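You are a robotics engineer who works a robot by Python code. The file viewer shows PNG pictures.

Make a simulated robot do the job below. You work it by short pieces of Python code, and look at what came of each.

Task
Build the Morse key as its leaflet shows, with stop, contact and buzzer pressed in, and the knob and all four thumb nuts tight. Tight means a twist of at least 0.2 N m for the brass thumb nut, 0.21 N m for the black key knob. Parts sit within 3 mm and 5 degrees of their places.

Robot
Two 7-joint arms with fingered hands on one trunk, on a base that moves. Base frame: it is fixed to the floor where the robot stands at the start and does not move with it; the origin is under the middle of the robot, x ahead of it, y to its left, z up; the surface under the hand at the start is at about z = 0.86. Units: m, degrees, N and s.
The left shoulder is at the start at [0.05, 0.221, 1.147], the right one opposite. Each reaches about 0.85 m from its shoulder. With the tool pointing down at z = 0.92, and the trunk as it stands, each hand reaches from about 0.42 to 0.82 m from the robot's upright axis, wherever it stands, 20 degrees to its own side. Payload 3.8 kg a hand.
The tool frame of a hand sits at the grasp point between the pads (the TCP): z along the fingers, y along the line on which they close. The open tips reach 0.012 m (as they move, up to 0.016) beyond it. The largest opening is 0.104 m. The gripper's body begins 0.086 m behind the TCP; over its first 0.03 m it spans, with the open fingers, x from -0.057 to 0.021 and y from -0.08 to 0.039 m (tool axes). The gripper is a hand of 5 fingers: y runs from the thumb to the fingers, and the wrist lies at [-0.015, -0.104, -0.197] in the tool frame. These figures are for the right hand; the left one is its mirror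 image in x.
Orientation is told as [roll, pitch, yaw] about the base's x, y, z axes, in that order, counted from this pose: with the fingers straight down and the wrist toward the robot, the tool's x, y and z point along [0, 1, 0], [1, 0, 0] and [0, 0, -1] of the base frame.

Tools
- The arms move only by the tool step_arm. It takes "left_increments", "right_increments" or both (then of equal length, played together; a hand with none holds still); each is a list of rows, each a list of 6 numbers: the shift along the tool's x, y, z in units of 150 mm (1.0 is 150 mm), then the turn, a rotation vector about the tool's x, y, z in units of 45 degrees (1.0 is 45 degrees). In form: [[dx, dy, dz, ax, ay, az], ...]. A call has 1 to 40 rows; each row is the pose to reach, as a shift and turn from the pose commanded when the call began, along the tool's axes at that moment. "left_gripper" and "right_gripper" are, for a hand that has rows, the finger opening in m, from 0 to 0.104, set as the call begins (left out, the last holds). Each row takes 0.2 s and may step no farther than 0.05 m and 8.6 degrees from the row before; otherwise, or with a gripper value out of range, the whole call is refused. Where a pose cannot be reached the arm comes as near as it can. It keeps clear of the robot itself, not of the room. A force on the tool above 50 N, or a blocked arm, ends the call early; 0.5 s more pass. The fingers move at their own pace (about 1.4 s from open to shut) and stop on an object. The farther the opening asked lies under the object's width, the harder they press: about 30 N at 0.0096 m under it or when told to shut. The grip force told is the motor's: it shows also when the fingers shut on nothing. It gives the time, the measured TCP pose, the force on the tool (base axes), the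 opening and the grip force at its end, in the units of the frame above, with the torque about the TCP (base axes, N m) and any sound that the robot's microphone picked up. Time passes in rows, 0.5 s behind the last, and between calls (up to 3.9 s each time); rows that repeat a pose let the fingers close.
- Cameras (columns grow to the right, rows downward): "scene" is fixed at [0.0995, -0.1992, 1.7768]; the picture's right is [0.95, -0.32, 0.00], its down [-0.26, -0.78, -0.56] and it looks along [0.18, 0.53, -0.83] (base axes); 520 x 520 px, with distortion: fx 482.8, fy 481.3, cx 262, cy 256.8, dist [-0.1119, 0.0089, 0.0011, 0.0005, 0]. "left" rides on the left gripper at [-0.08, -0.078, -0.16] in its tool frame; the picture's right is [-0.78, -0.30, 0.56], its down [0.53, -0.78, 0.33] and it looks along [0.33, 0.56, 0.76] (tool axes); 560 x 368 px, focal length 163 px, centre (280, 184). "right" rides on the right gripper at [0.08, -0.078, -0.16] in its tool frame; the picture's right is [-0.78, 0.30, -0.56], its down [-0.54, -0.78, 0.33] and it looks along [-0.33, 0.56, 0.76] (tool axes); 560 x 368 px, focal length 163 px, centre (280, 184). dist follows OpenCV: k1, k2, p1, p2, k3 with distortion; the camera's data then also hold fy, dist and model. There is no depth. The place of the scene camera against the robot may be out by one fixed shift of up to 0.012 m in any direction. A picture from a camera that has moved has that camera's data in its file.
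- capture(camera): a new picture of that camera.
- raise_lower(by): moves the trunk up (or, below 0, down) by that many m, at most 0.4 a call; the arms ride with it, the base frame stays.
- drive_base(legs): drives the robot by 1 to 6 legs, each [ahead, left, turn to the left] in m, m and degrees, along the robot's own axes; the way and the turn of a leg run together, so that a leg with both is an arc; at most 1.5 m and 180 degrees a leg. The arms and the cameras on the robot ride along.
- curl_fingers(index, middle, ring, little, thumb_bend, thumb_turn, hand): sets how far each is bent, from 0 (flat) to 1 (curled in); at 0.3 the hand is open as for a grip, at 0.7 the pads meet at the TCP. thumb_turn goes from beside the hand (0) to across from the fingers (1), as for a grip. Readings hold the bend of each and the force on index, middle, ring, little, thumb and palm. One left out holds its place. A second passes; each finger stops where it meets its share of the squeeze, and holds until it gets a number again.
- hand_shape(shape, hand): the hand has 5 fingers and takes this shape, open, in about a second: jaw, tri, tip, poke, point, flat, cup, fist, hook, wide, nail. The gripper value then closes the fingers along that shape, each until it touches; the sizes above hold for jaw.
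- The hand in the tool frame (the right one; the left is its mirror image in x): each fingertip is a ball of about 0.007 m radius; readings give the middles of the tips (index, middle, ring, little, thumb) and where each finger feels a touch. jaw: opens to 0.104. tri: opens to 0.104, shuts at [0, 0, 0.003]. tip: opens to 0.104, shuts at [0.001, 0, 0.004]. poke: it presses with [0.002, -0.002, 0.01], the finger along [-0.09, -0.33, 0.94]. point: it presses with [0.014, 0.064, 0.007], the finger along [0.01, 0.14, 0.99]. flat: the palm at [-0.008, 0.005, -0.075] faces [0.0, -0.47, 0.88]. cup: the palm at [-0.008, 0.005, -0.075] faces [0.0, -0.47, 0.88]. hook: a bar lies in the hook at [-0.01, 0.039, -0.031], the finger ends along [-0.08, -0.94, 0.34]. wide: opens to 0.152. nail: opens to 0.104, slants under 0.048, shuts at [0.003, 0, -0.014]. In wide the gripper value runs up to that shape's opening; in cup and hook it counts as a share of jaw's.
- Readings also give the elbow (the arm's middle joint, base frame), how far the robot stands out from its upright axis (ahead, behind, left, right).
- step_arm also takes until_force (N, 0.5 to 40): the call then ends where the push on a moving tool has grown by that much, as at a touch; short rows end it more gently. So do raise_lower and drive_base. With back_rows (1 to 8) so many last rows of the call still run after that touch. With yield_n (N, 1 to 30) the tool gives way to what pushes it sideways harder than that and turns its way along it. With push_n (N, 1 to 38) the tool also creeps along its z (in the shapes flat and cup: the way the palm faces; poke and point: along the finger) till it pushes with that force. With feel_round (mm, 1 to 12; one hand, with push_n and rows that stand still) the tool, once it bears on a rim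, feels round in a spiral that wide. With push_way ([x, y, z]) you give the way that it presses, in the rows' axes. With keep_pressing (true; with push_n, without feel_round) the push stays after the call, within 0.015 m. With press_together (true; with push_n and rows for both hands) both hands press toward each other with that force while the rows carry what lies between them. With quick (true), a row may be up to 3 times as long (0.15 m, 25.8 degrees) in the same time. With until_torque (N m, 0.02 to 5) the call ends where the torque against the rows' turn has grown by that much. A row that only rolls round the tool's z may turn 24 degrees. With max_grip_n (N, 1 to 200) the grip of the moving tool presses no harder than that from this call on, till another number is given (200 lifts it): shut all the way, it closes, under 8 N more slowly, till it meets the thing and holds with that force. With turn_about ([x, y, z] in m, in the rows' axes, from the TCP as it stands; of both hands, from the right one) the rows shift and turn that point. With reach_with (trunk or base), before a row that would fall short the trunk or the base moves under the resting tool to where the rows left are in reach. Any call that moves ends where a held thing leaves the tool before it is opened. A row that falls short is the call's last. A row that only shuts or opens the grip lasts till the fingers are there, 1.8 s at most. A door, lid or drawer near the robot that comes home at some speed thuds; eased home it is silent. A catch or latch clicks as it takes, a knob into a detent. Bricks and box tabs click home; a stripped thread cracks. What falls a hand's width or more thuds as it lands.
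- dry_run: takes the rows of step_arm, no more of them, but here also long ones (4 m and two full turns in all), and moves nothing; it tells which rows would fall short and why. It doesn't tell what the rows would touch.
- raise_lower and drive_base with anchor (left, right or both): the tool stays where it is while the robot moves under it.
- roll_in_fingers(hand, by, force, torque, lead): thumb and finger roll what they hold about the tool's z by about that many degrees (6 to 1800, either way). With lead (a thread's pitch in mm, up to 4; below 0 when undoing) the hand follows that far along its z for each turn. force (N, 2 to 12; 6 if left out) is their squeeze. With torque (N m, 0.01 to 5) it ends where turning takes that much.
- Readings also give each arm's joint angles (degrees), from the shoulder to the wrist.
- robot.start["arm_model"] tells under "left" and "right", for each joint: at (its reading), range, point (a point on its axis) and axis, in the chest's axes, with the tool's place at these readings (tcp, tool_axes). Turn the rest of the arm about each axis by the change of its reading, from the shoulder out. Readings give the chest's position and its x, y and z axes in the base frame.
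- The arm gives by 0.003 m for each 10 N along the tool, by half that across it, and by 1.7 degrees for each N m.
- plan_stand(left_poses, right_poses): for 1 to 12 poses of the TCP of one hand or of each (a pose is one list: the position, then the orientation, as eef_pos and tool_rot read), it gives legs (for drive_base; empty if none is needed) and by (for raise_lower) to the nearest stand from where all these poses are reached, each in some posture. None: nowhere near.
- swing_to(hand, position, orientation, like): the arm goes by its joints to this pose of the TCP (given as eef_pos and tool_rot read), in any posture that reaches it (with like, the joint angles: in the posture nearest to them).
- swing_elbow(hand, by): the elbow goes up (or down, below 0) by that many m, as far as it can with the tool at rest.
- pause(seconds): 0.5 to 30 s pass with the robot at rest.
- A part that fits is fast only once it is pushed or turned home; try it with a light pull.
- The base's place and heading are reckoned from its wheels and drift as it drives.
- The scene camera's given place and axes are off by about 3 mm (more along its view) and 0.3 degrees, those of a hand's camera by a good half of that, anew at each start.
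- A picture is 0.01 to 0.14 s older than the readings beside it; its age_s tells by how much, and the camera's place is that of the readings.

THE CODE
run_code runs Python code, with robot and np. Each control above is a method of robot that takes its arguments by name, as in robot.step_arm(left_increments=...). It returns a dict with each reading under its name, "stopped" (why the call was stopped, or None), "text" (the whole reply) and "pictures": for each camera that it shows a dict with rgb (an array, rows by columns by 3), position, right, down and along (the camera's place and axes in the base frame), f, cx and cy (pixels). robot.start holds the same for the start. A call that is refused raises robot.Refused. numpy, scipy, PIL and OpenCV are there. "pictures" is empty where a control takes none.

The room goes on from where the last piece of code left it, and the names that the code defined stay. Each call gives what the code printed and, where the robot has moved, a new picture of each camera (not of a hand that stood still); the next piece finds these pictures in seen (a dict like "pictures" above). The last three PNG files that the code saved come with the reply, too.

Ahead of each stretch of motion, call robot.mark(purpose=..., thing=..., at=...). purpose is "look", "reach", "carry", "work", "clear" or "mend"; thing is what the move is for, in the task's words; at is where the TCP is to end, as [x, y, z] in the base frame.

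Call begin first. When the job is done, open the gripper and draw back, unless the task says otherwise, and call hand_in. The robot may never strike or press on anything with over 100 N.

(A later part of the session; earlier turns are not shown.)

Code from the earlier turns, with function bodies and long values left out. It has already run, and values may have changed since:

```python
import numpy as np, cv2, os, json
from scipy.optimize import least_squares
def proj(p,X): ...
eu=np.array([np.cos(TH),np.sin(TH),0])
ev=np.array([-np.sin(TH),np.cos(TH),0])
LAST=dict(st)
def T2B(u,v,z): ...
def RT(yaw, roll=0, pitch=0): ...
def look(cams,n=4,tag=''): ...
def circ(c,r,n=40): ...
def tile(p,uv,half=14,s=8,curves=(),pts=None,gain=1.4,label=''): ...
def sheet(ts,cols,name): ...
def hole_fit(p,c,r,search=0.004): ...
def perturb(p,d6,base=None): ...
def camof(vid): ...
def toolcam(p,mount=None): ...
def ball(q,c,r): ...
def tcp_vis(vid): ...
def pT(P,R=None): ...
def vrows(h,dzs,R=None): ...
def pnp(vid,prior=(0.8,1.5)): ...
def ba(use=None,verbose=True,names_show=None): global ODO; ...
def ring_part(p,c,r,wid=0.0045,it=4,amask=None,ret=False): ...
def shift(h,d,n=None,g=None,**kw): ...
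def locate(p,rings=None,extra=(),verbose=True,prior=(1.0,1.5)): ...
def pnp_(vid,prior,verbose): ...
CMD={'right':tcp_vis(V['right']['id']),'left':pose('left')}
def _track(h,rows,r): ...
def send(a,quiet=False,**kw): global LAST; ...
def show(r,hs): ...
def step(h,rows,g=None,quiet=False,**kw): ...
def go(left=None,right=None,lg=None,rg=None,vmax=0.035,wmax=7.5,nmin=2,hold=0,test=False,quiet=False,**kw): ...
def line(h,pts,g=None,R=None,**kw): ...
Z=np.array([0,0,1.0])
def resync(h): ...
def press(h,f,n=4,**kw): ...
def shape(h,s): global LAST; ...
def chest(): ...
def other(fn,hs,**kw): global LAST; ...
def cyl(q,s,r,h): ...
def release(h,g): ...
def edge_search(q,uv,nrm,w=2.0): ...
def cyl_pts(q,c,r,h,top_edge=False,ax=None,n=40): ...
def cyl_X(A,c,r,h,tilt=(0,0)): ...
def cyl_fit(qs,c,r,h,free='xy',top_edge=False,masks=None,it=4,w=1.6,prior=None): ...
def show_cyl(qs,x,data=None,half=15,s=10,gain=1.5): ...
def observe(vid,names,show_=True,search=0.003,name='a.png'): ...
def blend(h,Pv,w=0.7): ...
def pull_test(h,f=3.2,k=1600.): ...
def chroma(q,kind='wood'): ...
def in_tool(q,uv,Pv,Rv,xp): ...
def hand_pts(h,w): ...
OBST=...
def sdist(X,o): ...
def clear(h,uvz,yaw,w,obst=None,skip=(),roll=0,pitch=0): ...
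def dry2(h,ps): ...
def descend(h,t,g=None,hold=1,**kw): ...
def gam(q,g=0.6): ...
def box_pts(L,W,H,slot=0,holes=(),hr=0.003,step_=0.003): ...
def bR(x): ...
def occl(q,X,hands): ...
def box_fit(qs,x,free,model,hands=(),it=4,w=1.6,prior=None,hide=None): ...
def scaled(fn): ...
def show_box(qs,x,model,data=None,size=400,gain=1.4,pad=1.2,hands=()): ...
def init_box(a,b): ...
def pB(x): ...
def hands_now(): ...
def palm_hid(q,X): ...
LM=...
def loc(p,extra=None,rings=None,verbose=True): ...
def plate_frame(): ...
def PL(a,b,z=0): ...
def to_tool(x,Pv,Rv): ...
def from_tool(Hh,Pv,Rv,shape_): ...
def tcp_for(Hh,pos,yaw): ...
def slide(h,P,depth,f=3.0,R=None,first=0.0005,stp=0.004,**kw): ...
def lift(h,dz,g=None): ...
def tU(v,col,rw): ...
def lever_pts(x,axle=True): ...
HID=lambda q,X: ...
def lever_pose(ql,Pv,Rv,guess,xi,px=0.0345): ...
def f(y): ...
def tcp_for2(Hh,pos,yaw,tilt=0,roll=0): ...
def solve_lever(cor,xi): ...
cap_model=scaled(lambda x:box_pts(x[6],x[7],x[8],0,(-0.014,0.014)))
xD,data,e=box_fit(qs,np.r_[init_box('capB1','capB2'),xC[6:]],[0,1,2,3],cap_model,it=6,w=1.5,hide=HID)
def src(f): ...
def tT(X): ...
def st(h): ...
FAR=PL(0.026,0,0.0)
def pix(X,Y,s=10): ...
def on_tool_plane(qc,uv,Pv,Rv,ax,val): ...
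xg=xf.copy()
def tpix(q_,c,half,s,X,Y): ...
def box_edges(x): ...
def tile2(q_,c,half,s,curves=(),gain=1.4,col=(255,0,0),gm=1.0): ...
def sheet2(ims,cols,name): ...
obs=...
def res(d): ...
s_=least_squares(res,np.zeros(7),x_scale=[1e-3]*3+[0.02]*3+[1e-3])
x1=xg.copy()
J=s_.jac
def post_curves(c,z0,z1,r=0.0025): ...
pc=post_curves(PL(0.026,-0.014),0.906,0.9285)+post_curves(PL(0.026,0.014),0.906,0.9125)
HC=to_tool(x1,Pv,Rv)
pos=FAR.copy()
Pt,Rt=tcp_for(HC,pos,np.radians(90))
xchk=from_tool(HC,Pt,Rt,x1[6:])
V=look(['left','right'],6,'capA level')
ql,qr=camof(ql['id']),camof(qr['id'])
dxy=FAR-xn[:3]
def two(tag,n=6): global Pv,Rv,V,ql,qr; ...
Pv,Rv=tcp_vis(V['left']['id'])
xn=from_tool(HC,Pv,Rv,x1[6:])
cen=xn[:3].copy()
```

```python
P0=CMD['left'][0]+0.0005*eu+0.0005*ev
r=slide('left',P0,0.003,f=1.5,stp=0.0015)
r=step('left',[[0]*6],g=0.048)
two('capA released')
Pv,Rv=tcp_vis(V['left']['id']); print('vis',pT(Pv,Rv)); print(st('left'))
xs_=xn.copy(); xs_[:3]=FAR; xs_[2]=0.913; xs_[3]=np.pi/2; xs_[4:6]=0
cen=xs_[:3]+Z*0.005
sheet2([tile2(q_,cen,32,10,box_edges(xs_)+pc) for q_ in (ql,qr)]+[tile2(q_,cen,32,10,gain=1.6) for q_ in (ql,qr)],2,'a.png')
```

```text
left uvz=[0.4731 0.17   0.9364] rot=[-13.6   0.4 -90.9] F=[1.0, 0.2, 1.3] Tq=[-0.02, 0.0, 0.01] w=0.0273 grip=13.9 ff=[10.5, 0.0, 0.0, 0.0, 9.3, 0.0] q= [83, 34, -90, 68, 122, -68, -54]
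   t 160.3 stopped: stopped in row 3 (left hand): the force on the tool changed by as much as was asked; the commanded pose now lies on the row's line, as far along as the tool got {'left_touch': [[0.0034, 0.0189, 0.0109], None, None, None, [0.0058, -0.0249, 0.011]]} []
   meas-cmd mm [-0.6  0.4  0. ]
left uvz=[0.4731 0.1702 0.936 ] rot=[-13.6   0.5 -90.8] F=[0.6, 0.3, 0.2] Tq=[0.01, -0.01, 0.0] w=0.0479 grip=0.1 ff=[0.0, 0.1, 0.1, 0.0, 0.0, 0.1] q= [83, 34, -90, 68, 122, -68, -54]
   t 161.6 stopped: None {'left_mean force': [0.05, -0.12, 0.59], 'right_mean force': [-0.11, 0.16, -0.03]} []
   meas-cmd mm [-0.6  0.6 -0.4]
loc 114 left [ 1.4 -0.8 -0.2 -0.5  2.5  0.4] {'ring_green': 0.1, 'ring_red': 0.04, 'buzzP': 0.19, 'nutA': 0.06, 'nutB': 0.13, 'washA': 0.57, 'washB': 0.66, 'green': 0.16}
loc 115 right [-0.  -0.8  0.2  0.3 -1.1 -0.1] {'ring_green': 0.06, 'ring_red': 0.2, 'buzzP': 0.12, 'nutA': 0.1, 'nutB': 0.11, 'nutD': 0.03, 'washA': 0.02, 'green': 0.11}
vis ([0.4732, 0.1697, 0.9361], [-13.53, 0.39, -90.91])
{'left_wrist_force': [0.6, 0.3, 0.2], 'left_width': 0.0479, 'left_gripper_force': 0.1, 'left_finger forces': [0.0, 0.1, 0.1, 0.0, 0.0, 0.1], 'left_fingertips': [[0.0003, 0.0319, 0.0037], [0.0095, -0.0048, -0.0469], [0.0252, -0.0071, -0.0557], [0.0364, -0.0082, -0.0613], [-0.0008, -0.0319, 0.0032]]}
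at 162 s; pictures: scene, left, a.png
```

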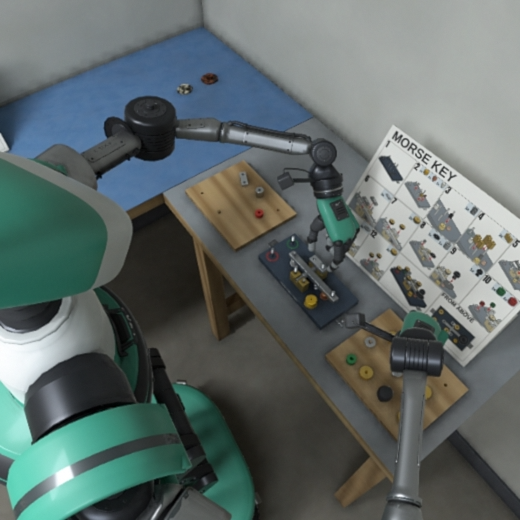

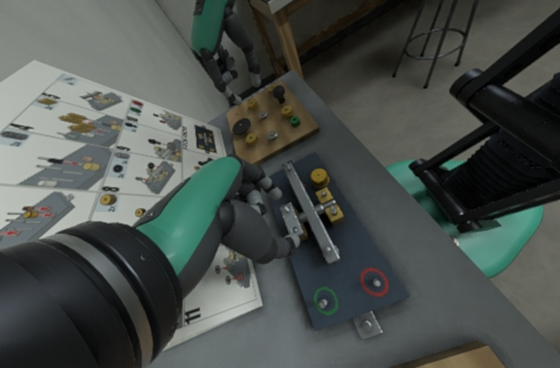

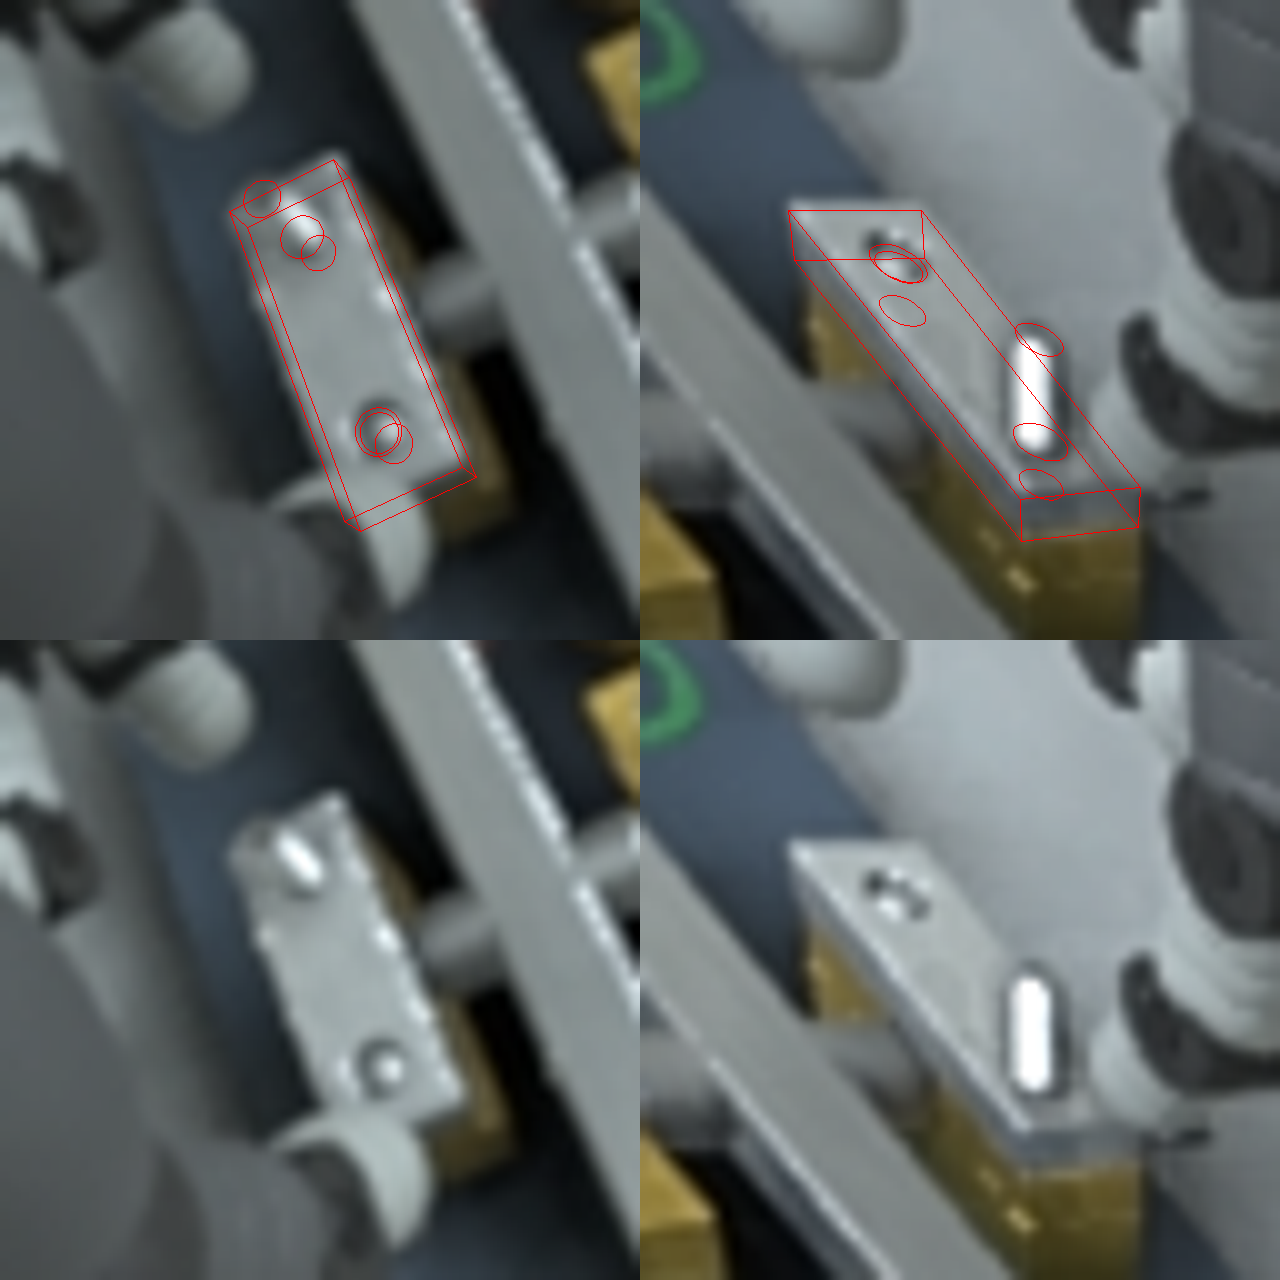

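```python
o=box_fit([ql,qr],xs_,[0,1,2,3,4,5],cap_model,hands=hands_now(),w=1.3); xCapF=o[0]; print('capF',tT(xCapF[:3]),np.degrees(xCapF[3:6]))
OBST['capF']=('b',0.4698,0.1717,0.008,0.0222,0.906,0.914,0)
OBST['lever']=('b',0.4438,0.1577,0.007,0.0745,0.896,0.908,0)
cB=tT(xD[:3]); hB=np.degrees(xD[3])
robot.mark(purpose='reach',thing='second cap',at=list(T2B(cB[0],cB[1],0.88)))
print(dry2('left',[(T2B(0.475,0.18,0.97),RT(-85)),(T2B(cB[0],cB[1],0.92),RT(hB-90)),(T2B(cB[0],cB[1],0.875),RT(hB-90)),(T2B(0.418,0.1717,0.96),RT(0)),(T2B(0.418,0.1717,0.905),RT(0))]))
shape('left','nail')
print(st('left'))
r=go(left=[(T2B(0.473,0.172,0.985),RT(-88,roll=-8)),(T2B(0.49,0.42,0.985),RT(-40)),(T2B(cB[0],cB[1],0.91),RT(hB-90))],lg=0.027,vmax=0.04,hold=1)
print(st('left'))
V=look(['scene','left'],6,'over capB')
q=V['left']; loc(q)
Pv,Rv=tcp_vis(q['id']); print('vis',pT(Pv,Rv))
qc=camof(q['id'])
sheet2([tile2(qc,xD[:3],48,8,box_edges(np.r_[xD[:8],0.007]))],1,'a.png')
```

```text
capF [0.46946764 0.17095518 0.91441646] [90.81764321 -2.78795117 -1.2719722 ]
['every row is in reach']
left uvz=[0.4731 0.1702 0.9361] rot=[-13.6   0.5 -90.8] F=[0.4, 0.5, 0.7] Tq=[-0.01, 0.03, 0.02] w=0.0973 grip=0.0 ff=[0.1, 0.1, 0.0, 0.0, 0.0, 0.0] q= [83, 34, -90, 68, 122, -68, -54]
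   t 162.4 stopped: None {} []
{'left_wrist_force': [0.4, 0.5, 0.7], 'left_width': 0.0973, 'left_gripper_force': 0.0, 'left_finger forces': [0.1, 0.1, 0.0, 0.0, 0.0, 0.0], 'left_fingertips': [[-0.0003, 0.0581, 0.0019], [0.0095, -0.0048, -0.0469], [0.0252, -0.0071, -0.0557], [0.0364, -0.0082, -0.0613], [-0.0006, -0.0593, 0.0015]]}
left uvz=[0.496  0.4968 0.9096] rot=[  0.3   0.  -26.1] F=[-0.5, 0.1, -0.5] Tq=[0.0, -0.02, -0.01] w=0.0265 grip=0.1 ff=[0.1, 0.0, 0.0, 0.1, 0.0, 0.0] q= [79, 83, -94, 96, 90, -35, -7]
   t 166.1 stopped: None {} []
   meas-cmd mm [-1.5  0.6 -0.4]
{'left_wrist_force': [-0.5, 0.1, -0.5], 'left_width': 0.0265, 'left_gripper_force': 0.1, 'left_finger forces': [0.1, 0.0, 0.0, 0.1, 0.0, 0.0], 'left_fingertips': [[-0.0022, 0.0204, -0.0135], [0.0094, -0.0037, -0.0483], [0.0252, -0.0071, -0.0557], [0.0364, -0.0082, -0.0613], [-0.0021, -0.0218, -0.0147]]}
loc 117 left [ 0.9  0.1 -0.2 -0.   1.9  1.4] {'ring_green': 0.01, 'ring_red': 0.02, 'red': 0.14, 'weight': 0.34, 'capB1': 0.65}
vis ([0.4963, 0.4974, 0.9108], [0.3, -0.09, -26.08])
at 166 s; pictures: scene, left, a.png
```

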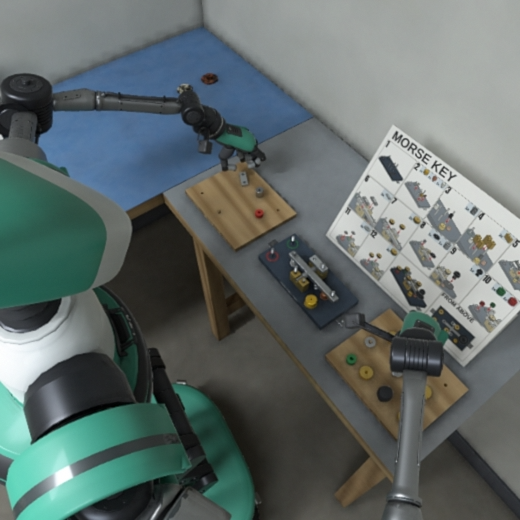

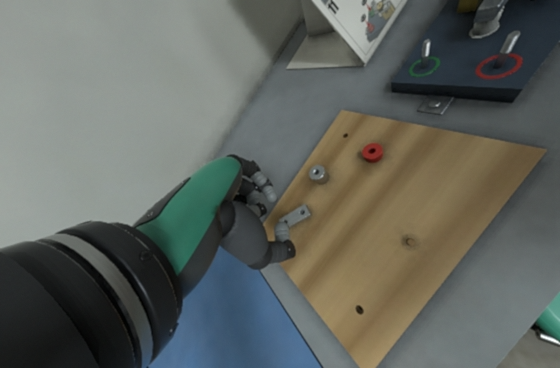

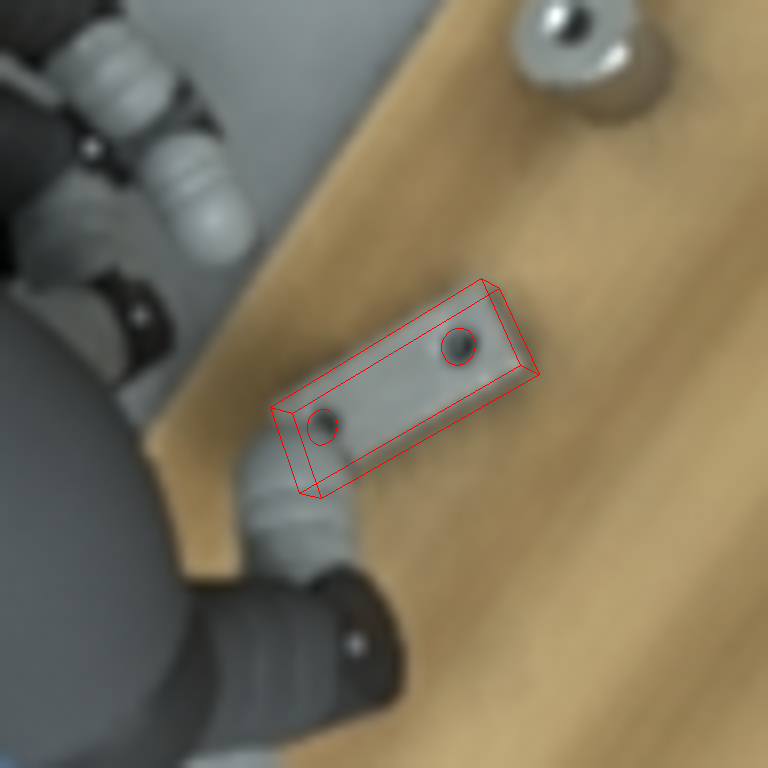

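```python
def unLM(*ks):
    for k in ks:
        if k in LM: (LM.remove(k) if isinstance(LM,(list,set)) else LM.pop(k))
unLM('capB1','capB2')
xD3=np.r_[xD[:8],0.007]
xf,dat=box_fit([qc],xD3,[0,1,3],cap_model,hands=hands_now())[:2]
print(tT(xf[:3]),np.degrees(xf[3]),cB,hB)
CMD['left']=(Pv,CMD['left'][1])
Rg=RT(np.degrees(xf[3])-90)
tgt=xf[:3]-Rg@np.array([-0.0025,-0.0005,0]); tgt[2]=0.8745
descend('left',tgt,hold=0)
r=slide('left',tgt,0.010,f=2.5,stp=0.003)
V=look(['left'],4,'at capB'); q=V['left']; loc(q); Pv,Rv=tcp_vis(q['id']); print('vis',pT(Pv,Rv))
print(st('left'))
qc=camof(q['id'])
xf2,dat=box_fit([qc],xf,[0,1,3],cap_model,hands=hands_now())[:2]
print(tT(xf2[:3]),np.degrees(xf2[3]),to_tool(xf2,Pv,Rv)[0])
sheet2([tile2(qc,xf2[:3],40,8,box_edges(xf2))],1,'a.png')
```

```text
[0.49766269 0.49617677 0.8825314 ] 63.58808719235497 [0.49750421 0.49624065 0.8825314 ] 64.08206241502316
left uvz=[0.5002 0.4975 0.8751] rot=[  0.3   0.  -26.1] F=[0.3, -0.4, 0.7] Tq=[0.01, 0.02, 0.0] w=0.0265 grip=0.1 ff=[0.1, 0.0, 0.1, 0.1, 0.1, 0.0] q= [78, 79, -98, 92, 92, -30, -9]
   t 167.7 stopped: None {} []
   meas-cmd mm [ 1.  -0.7  0.6]
left uvz=[0.4997 0.4981 0.868 ] rot=[  0.3   0.  -26.1] F=[-0.7, 0.2, 0.8] Tq=[0.03, -0.02, -0.02] w=0.0265 grip=0.1 ff=[1.5, 0.0, 0.0, 0.0, 0.0, 0.1] q= [77, 79, -98, 91, 92, -29, -9]
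   t 169.4 stopped: stopped in row 5 (left hand): the force on the tool changed by as much as was asked; the commanded pose now lies on the row's line, as far along as the tool got {'left_touch': [[-0.0063, 0.0161, -0.0077], None, None, None, None]} []
   meas-cmd mm [ 0.5 -0.1  0. ]
loc 118 left [ 1.7  0.6 -0.6 -1.2  0.9  0.8] {'ring_green': 0.1, 'ring_red': 0.05, 'red': 0.09, 'weight': 0.59}
vis ([0.5002, 0.4976, 0.8677], [0.34, -0.13, -26.1])
{'left_wrist_force': [-0.7, 0.2, 0.8], 'left_width': 0.0265, 'left_gripper_force': 0.1, 'left_finger forces': [1.5, 0.0, 0.0, 0.0, 0.0, 0.1], 'left_fingertips': [[-0.0022, 0.0204, -0.0135], [0.0094, -0.0037, -0.0483], [0.0252, -0.0071, -0.0557], [0.0364, -0.0082, -0.0613], [-0.0021, -0.0218, -0.0147]], 'left_touch': [[-0.0063, 0.0161, -0.0077], None, None, None, None]}
[0.4976504 0.4959706 0.8825314] 64.00389238790787 [-0.00253817 -0.00153585 -0.01488873]
at 169 s; pictures: scene, left, a.png
```

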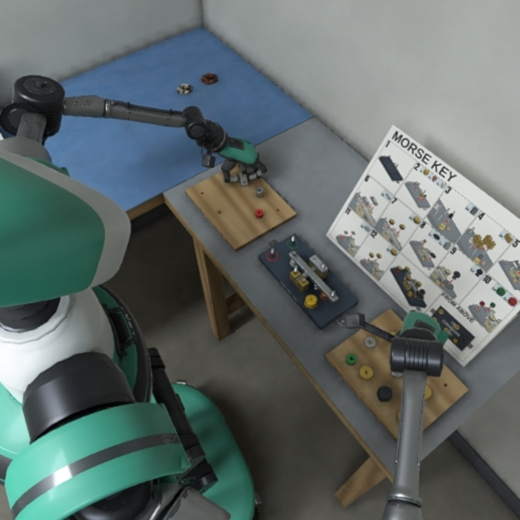

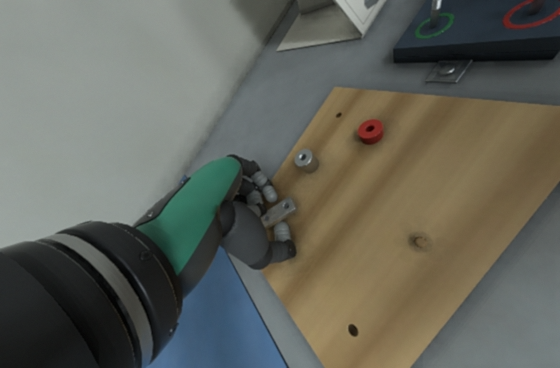

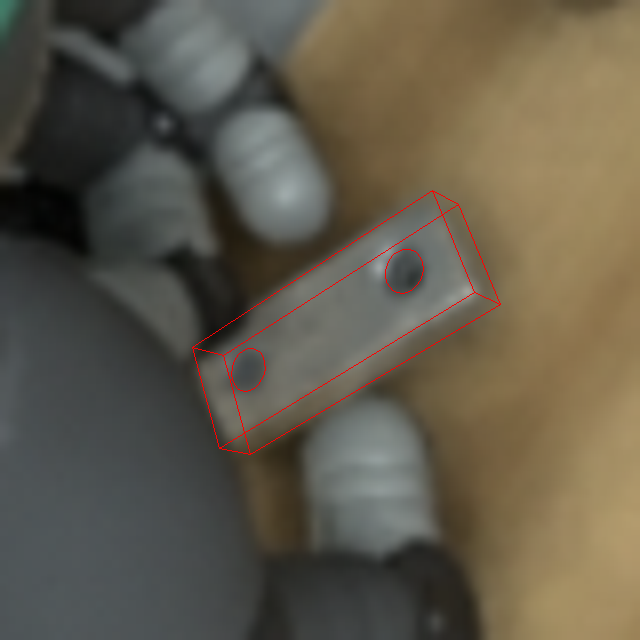

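```python
r=step('left',[[0]*6]*2,g=0.0,max_grip_n=7,push_n=2)
print(st('left'))
```

```text
left uvz=[0.4996 0.4983 0.8678] rot=[  0.3   0.  -26.1] F=[0.0, -0.4, 1.6] Tq=[0.0, 0.01, -0.03] w=0.0126 grip=7.0 ff=[8.0, 0.0, 0.1, 0.0, 6.6, 0.1] q= [77, 79, -98, 91, 92, -29, -9]
   t 171.1 stopped: None {'left_mean force': [-0.03, 0.27, 1.38], 'left_touch': [[-0.0019, 0.0093, -0.0116], None, None, None, [-0.001, -0.0096, -0.0118]], 'right_mean force': [-0.27, 0.39, 0.36]} []
   meas-cmd mm [ 0.4  0.1 -0.2]
{'left_wrist_force': [0.0, -0.4, 1.6], 'left_width': 0.0126, 'left_gripper_force': 7.0, 'left_finger forces': [8.0, 0.0, 0.1, 0.0, 6.6, 0.1], 'left_fingertips': [[-0.003, 0.0132, -0.0139], [0.0093, -0.004, -0.0525], [0.0252, -0.0081, -0.0612], [0.0359, -0.008, -0.0672], [-0.0034, -0.0152, -0.0148]], 'left_touch': [[-0.0019, 0.0093, -0.0116], None, None, None, [-0.001, -0.0096, -0.0118]]}
at 171 s; pictures: scene, left
```

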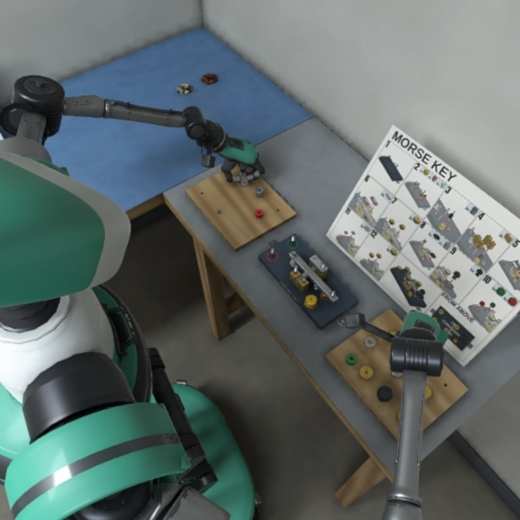

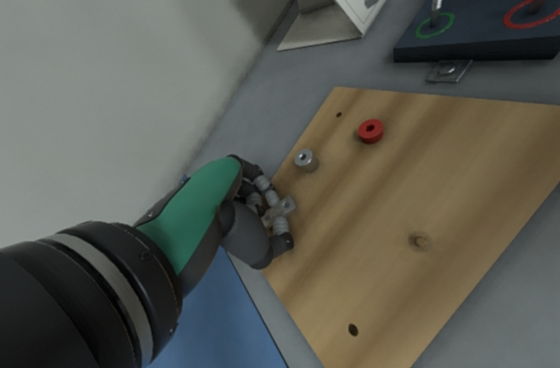

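```python
NEAR=PL(-0.026,0,0.0)
robot.mark(purpose='carry',thing='second cap',at=list(NEAR+Z*0.028))
P0=CMD['left'][0]
r=line('left',[P0+Z*d for d in (0.003,0.009,0.017,0.025,0.033)])
s=st('left'); print(s)
ok=r['stopped'] is None and LAST['left_finger forces'][0]>3 and abs(LAST['left_width']-0.0126)<0.004
print(ok)
if ok:
    Rp=RT(0)
    hov=NEAR.copy(); hov[2]=0.929; hov=hov-Rp@np.array([-0.003,-0.0005,0])
    r=go(left=[(T2B(0.495,0.485,0.955),RT(-24)),(T2B(0.425,0.215,0.96),RT(-3)),(hov,Rp)],vmax=0.03,wmax=6,hold=1)
    print(st('left'))
    two('capB over near block')
    Pv,Rv=tcp_vis(V['left']['id']); print('vis',pT(Pv,Rv))
    xg=xf.copy(); xg[:3]=Pv+Rv@np.array([-0.003,-0.0005,-0.0149]); xg[3]=np.radians(90); cen=xg[:3].copy()
    pcN=post_curves(PL(-0.026,0.014),0.9068,0.9285)+post_curves(PL(-0.026,-0.014),0.9068,0.9125)
    sheet2([tile2(q_,cen,36,9,box_edges(xg)+pcN) for q_ in (ql,qr)]+[tile2(q_,cen,36,9,gain=1.6) for q_ in (ql,qr)],2,'a.png')
```

```text
left uvz=[0.4995 0.4971 0.8997] rot=[  0.5  -0.1 -26.1] F=[0.4, 1.5, -0.4] Tq=[0.01, -0.02, -0.03] w=0.0116 grip=6.8 ff=[6.4, 0.0, 0.0, 0.0, 6.2, 0.1] q= [79, 81, -96, 94, 91, -33, -8]
   t 172.5 stopped: None {'left_touch': [[-0.0018, 0.0074, -0.0113], None, None, None, [-0.0007, -0.0086, -0.0127]]} []
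   meas-cmd mm [ 0.2 -1.1 -1.3]
{'left_wrist_force': [0.4, 1.5, -0.4], 'left_width': 0.0116, 'left_gripper_force': 6.8, 'left_finger forces': [6.4, 0.0, 0.0, 0.0, 6.2, 0.1], 'left_fingertips': [[-0.0036, 0.0117, -0.0129], [0.0085, -0.0024, -0.0592], [0.0247, -0.0042, -0.0649], [0.0367, -0.0057, -0.0707], [-0.0018, -0.0135, -0.0152]], 'left_touch': [[-0.0018, 0.0074, -0.0113], None, None, None, [-0.0007, -0.0086, -0.0127]]}
True
left uvz=[0.4178 0.174  0.9276] rot=[ 0.2  0.  -0.2] F=[0.0, -0.8, -0.8] Tq=[0.02, 0.0, 0.0] w=0.0111 grip=6.8 ff=[5.6, 0.0, 0.0, 0.1, 5.6, 0.1] q= [81, 42, -95, 118, 38, -81, 90]
   t 176.0 stopped: None {'left_touch': [[-0.0016, 0.0073, -0.011], None, None, None, [-0.0021, -0.0084, -0.0137]]} []
   meas-cmd mm [-0.5 -0.7 -1.4]
{'left_wrist_force': [0.0, -0.8, -0.8], 'left_width': 0.0111, 'left_gripper_force': 6.8, 'left_finger forces': [5.6, 0.0, 0.0, 0.1, 5.6, 0.1], 'left_fingertips': [[-0.0036, 0.0123, -0.0139], [0.0085, -0.0024, -0.0592], [0.0247, -0.0044, -0.0652], [0.0367, -0.0057, -0.0707], [-0.0026, -0.0152, -0.0156]], 'left_touch': [[-0.0016, 0.0073, -0.011], None, None, None, [-0.0021, -0.0084, -0.0137]]}
loc 119 left [0.7 0.1 0.1 0.9 0.4 0.1] {'buzzP': 0.15, 'nutA': 0.39, 'washA': 0.3, 'washB': 0.24, 'green': 0.41, 'disc': 0.37}
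loc 120 right [-0.1 -0.9  0.2 -0.2 -0.7  0.2] {'buzzP': 0.07, 'nutA': 0.08, 'nutB': 0.16, 'nutD': 0.06, 'washA': 0.08, 'green': 0.15}
vis ([0.4181, 0.1732, 0.9279], [0.15, -0.04, -0.17])
at 176 s; pictures: scene, left, a.png
```

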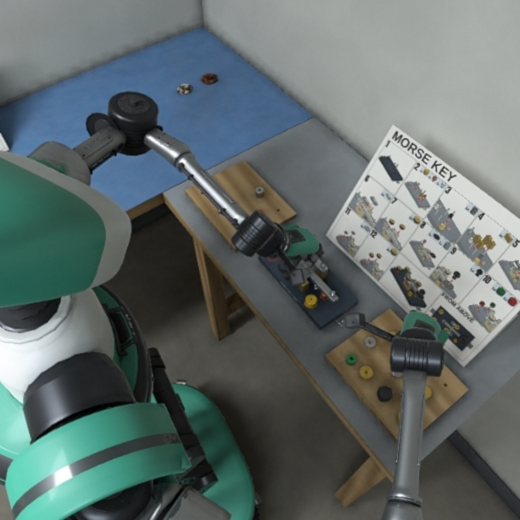

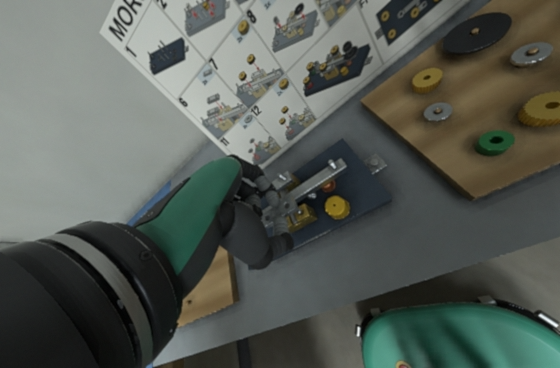

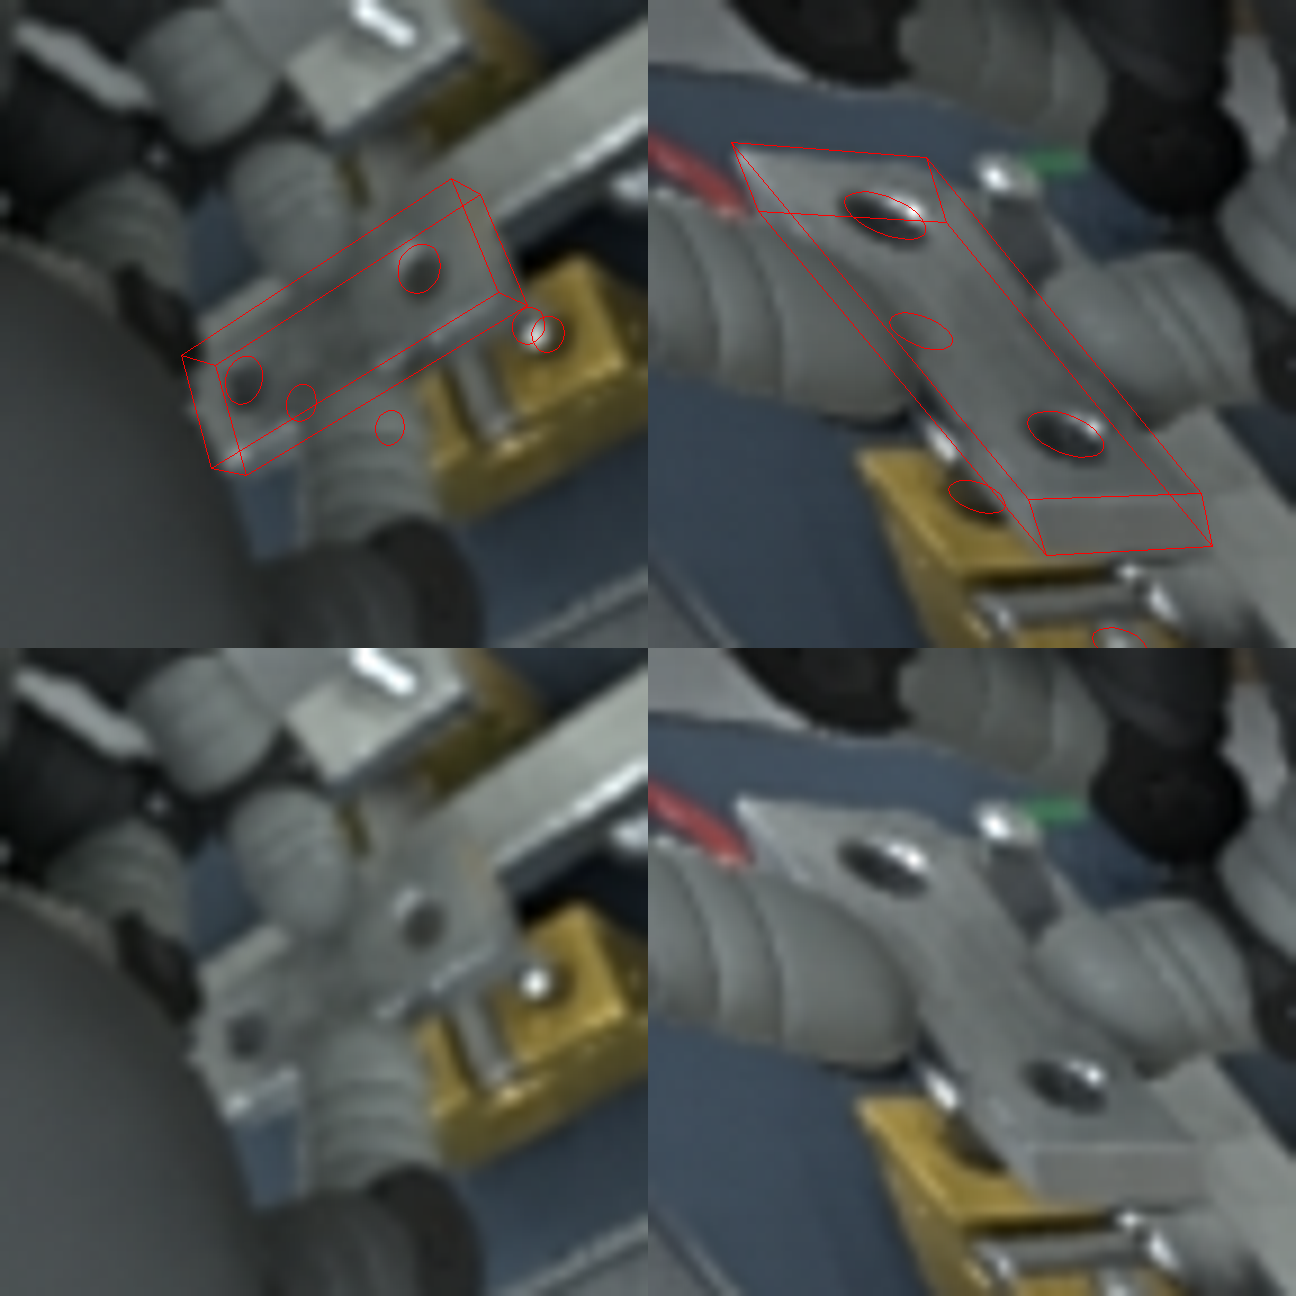

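```python
def pick_fit(xg,obs,cen,half,s,free=(0,1,2,3,4,5),prior=None):
    free=list(free)
    def res(d):
        x=xg.copy(); x[free]+=d
        out=[]
        for q_,XY,l in obs:
            out+=list(np.ravel(proj(q_,x[:3]+bR(x)@np.array(l,float)))-tpix(q_,cen,half,s,*XY))
        if prior is not None: out+=list(0.3*d/np.array(prior)[free])
        return np.array(out)
    s_=least_squares(res,np.zeros(len(free)),x_scale=np.array([1e-3]*3+[0.02]*3)[free]); x=xg.copy(); x[free]+=s_.x
    print('res',np.round(s_.fun,2)); print(tT(x[:3]),np.degrees(x[3:6]))
    return x
obs=[(ql,(421,271),(-0.014,0,0)),(ql,(245,387),(0.014,0,0)),
     (qr,(237,217),(0.014,0,0)),(qr,(420,436),(-0.014,0,0)),(qr,(88,148),(0.0222,0.008,0)),(qr,(384,498),(-0.0222,0.008,0)),(qr,(555,493),(-0.0222,-0.008,0))]
x1=pick_fit(xg,obs,cen,36,9)
o=box_fit([ql,qr],x1,[0,1,2,3,4,5],cap_model,hands=(),w=1.0); print(tT(o[0][:3]),np.degrees(o[0][3:6]))
HC=to_tool(x1,Pv,Rv); print(HC[0], tT(NEAR))
```

```text
res [-0.42 -0.08 -0.05 -0.48  0.15  0.32 -0.06 -0.11 -0.37 -0.01 -0.04  0.23
 -0.12  0.06]
[0.41780811 0.17080912 0.94198403] [90.414326    0.07511463  0.57254825]
[0.41725685 0.1706989  0.94138409] [90.77569007 -0.36717379 -0.59149652]
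[-0.00239222 -0.00027399 -0.01409129] [0.41778598 0.17171241 0.87870703]
at 176 s; pictures: none, as the robot has not moved
```

```python
dxy=NEAR-x1[:3]; dxy[2]=0
CMD['left']=(Pv,CMD['left'][1])
r=slide('left',Pv+dxy,0.029,f=2.0,stp=0.004)
print(st('left'))
two('capB on posts')
Pv,Rv=tcp_vis(V['left']['id']); print('vis',pT(Pv,Rv))
xn=from_tool(HC,Pv,Rv,x1[6:]); cen=xn[:3].copy(); print(tT(xn[:3]),np.degrees(xn[3:6]))
sheet2([tile2(q_,cen,36,9,box_edges(xn)+pcN) for q_ in (ql,qr)]+[tile2(q_,cen,36,9,gain=1.6) for q_ in (ql,qr)],2,'a.png')
```

```text
left uvz=[0.4189 0.1755 0.9055] rot=[ 0.2  0.  -0.2] F=[0.5, -0.6, 0.6] Tq=[-0.01, 0.0, -0.01] w=0.0112 grip=6.9 ff=[6.0, 0.1, 0.0, 0.0, 5.8, 0.1] q= [78, 42, -96, 116, 35, -80, 91]
   t 178.2 stopped: stopped in row 9 (left hand): the force on the tool changed by as much as was asked; the commanded pose now lies on the row's line, as far along as the tool got {'left_touch': [[-0.0021, 0.0069, -0.0111], None, None, None, [-0.003, -0.0087, -0.0142]]} []
   meas-cmd mm [0.8 1.4 0. ]
{'left_wrist_force': [0.5, -0.6, 0.6], 'left_width': 0.0112, 'left_gripper_force': 6.9, 'left_finger forces': [6.0, 0.1, 0.0, 0.0, 5.8, 0.1], 'left_fingertips': [[-0.0036, 0.0123, -0.0139], [0.0085, -0.0024, -0.0592], [0.0247, -0.0044, -0.0652], [0.0367, -0.0057, -0.0707], [-0.0026, -0.0152, -0.0156]], 'left_touch': [[-0.0021, 0.0069, -0.0111], None, None, None, [-0.003, -0.0087, -0.0142]]}
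loc 121 left [ 0.7  1.3 -0.6 -0.3  0.5  1.5] {'buzzP': 0.04, 'nutA': 0.23, 'washA': 0.26, 'green': 0.34}
loc 122 right [-0.1 -0.9  0.2  0.  -0.8 -0. ] {'ring_red': 0.0, 'buzzP': 0.18, 'nutA': 0.01, 'nutB': 0.14, 'nutD': 0.03, 'washA': 0.04, 'green': 0.03}
vis ([0.4187, 0.1748, 0.9069], [0.07, -0.07, -0.23])
[0.41842326 0.1724127  0.9209963 ] [90.34902517  0.0400773   0.65884397]
at 178 s; pictures: scene, left, a.png
```

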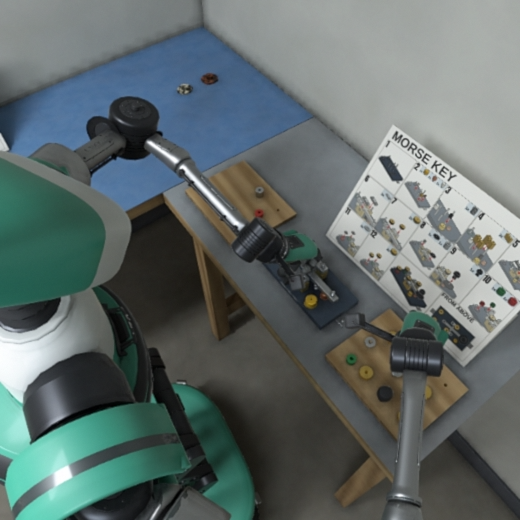

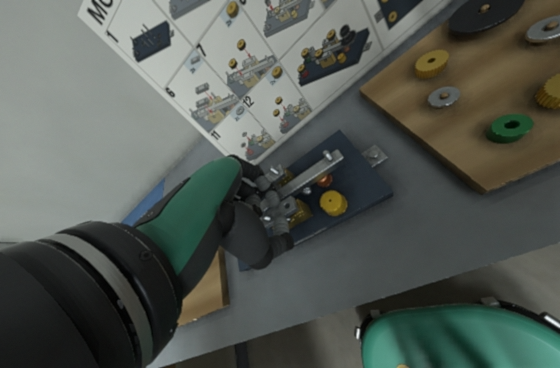

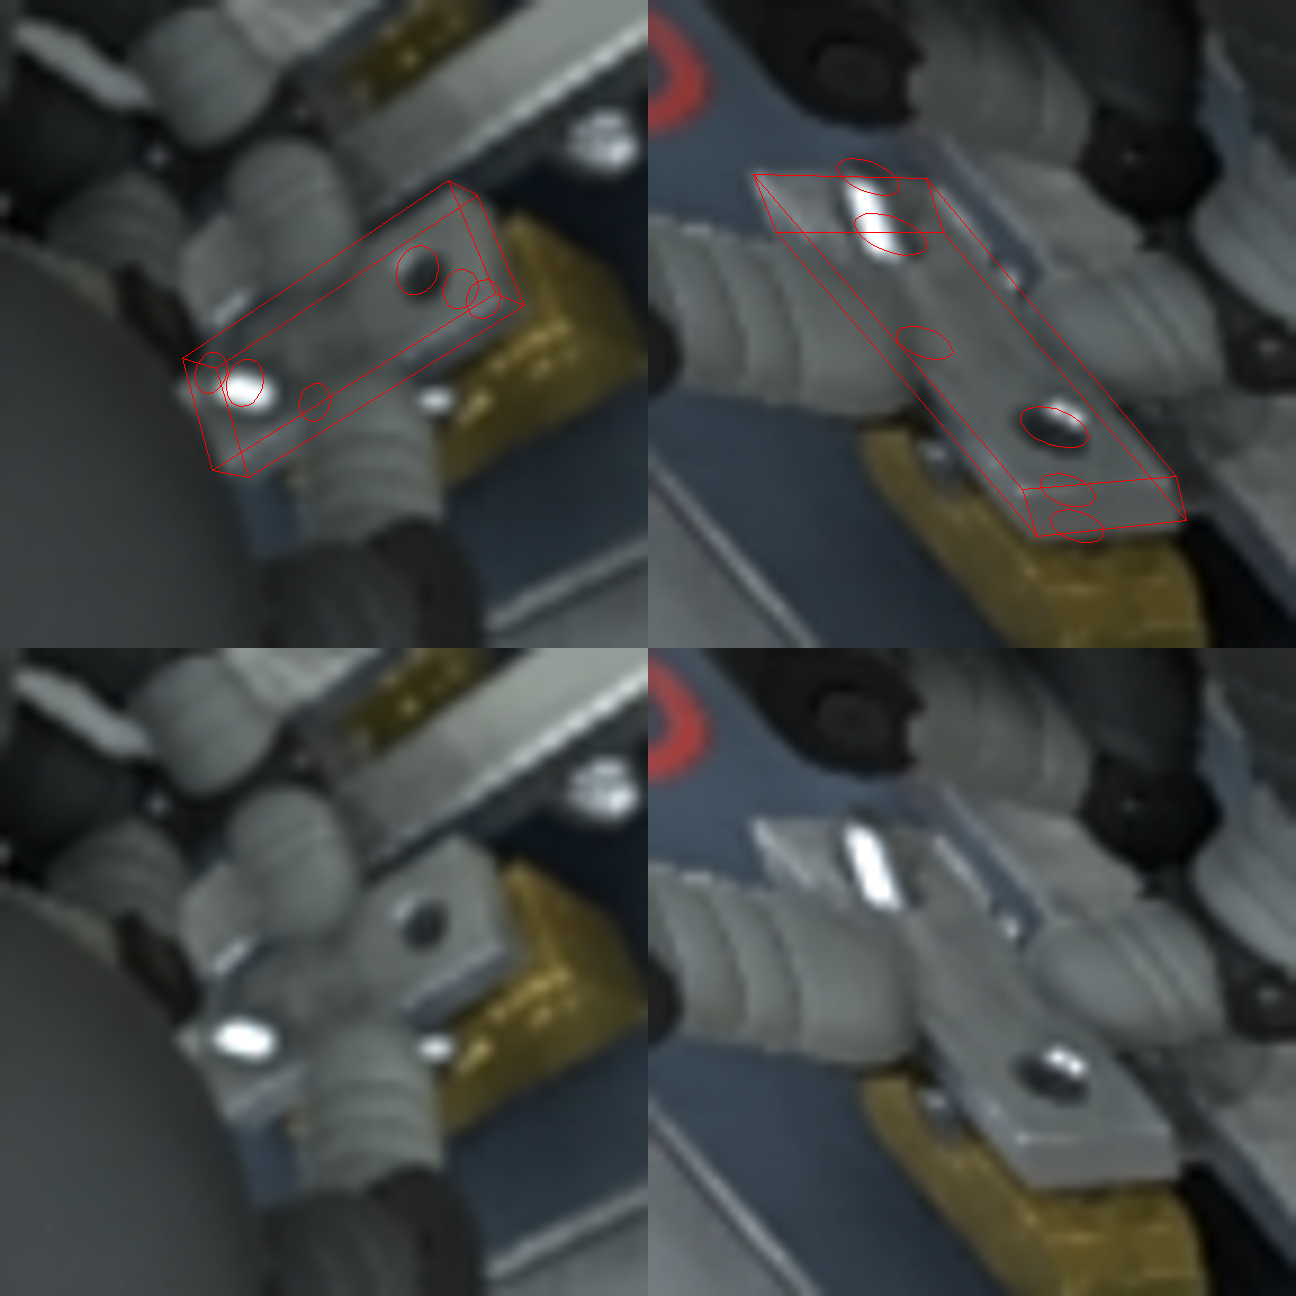

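```python
dxy=NEAR-xn[:3]; dxy[2]=0
r=slide('left',CMD['left'][0]+dxy,0.008,f=2.2,stp=0.003)
print(st('left'))
two('capB lower')
Pv,Rv=tcp_vis(V['left']['id']); print('vis',pT(Pv,Rv))
xn=from_tool(HC,Pv,Rv,x1[6:]); cen=xn[:3].copy(); print(tT(xn[:3]),np.degrees(xn[3:6]))
sheet2([tile2(q_,cen,36,9,box_edges(xn)+pcN) for q_ in (ql,qr)]+[tile2(q_,cen,36,9,gain=1.6) for q_ in (ql,qr)],2,'a.png')
```

```text
left uvz=[0.4182 0.1754 0.9004] rot=[ 0.2 -0.1 -0.2] F=[0.0, 0.0, 1.7] Tq=[0.01, -0.02, 0.02] w=0.0113 grip=7.3 ff=[8.0, 0.0, 0.1, 0.0, 6.2, 0.1] q= [78, 41, -96, 116, 34, -79, 91]
   t 179.8 stopped: stopped in row 4 (left hand): the force on the tool changed by as much as was asked; the commanded pose now lies on the row's line, as far along as the tool got {'left_touch': [[-0.0021, 0.0087, -0.0099], None, None, None, [-0.0034, -0.009, -0.0142]]} []
   meas-cmd mm [0.8 1.9 0. ]
{'left_wrist_force': [0.0, 0.0, 1.7], 'left_width': 0.0113, 'left_gripper_force': 7.3, 'left_finger forces': [8.0, 0.0, 0.1, 0.0, 6.2, 0.1], 'left_fingertips': [[-0.0036, 0.0123, -0.0139], [0.0085, -0.0024, -0.0592], [0.0247, -0.0044, -0.0652], [0.0367, -0.0057, -0.0707], [-0.0026, -0.0152, -0.0156]], 'left_touch': [[-0.0021, 0.0087, -0.0099], None, None, None, [-0.0034, -0.009, -0.0142]]}
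loc 123 left [ 0.9  1.6 -0.3 -0.5  0.3  2. ] {'buzzP': 0.14, 'nutA': 0.03, 'washA': 0.26, 'green': 0.08}
loc 124 right [-0.2 -1.   0.3 -0.  -0.7 -0.1] {'ring_red': 0.0, 'buzzP': 0.14, 'nutA': 0.06, 'nutB': 0.1, 'nutD': 0.07, 'washA': 0.05, 'green': 0.05}
vis ([0.4186, 0.1739, 0.9012], [0.11, -0.13, -0.18])
[0.41829495 0.17143188 0.91528051] [90.40243467 -0.01576672  0.6152449 ]
at 180 s; pictures: scene, left, a.png
```

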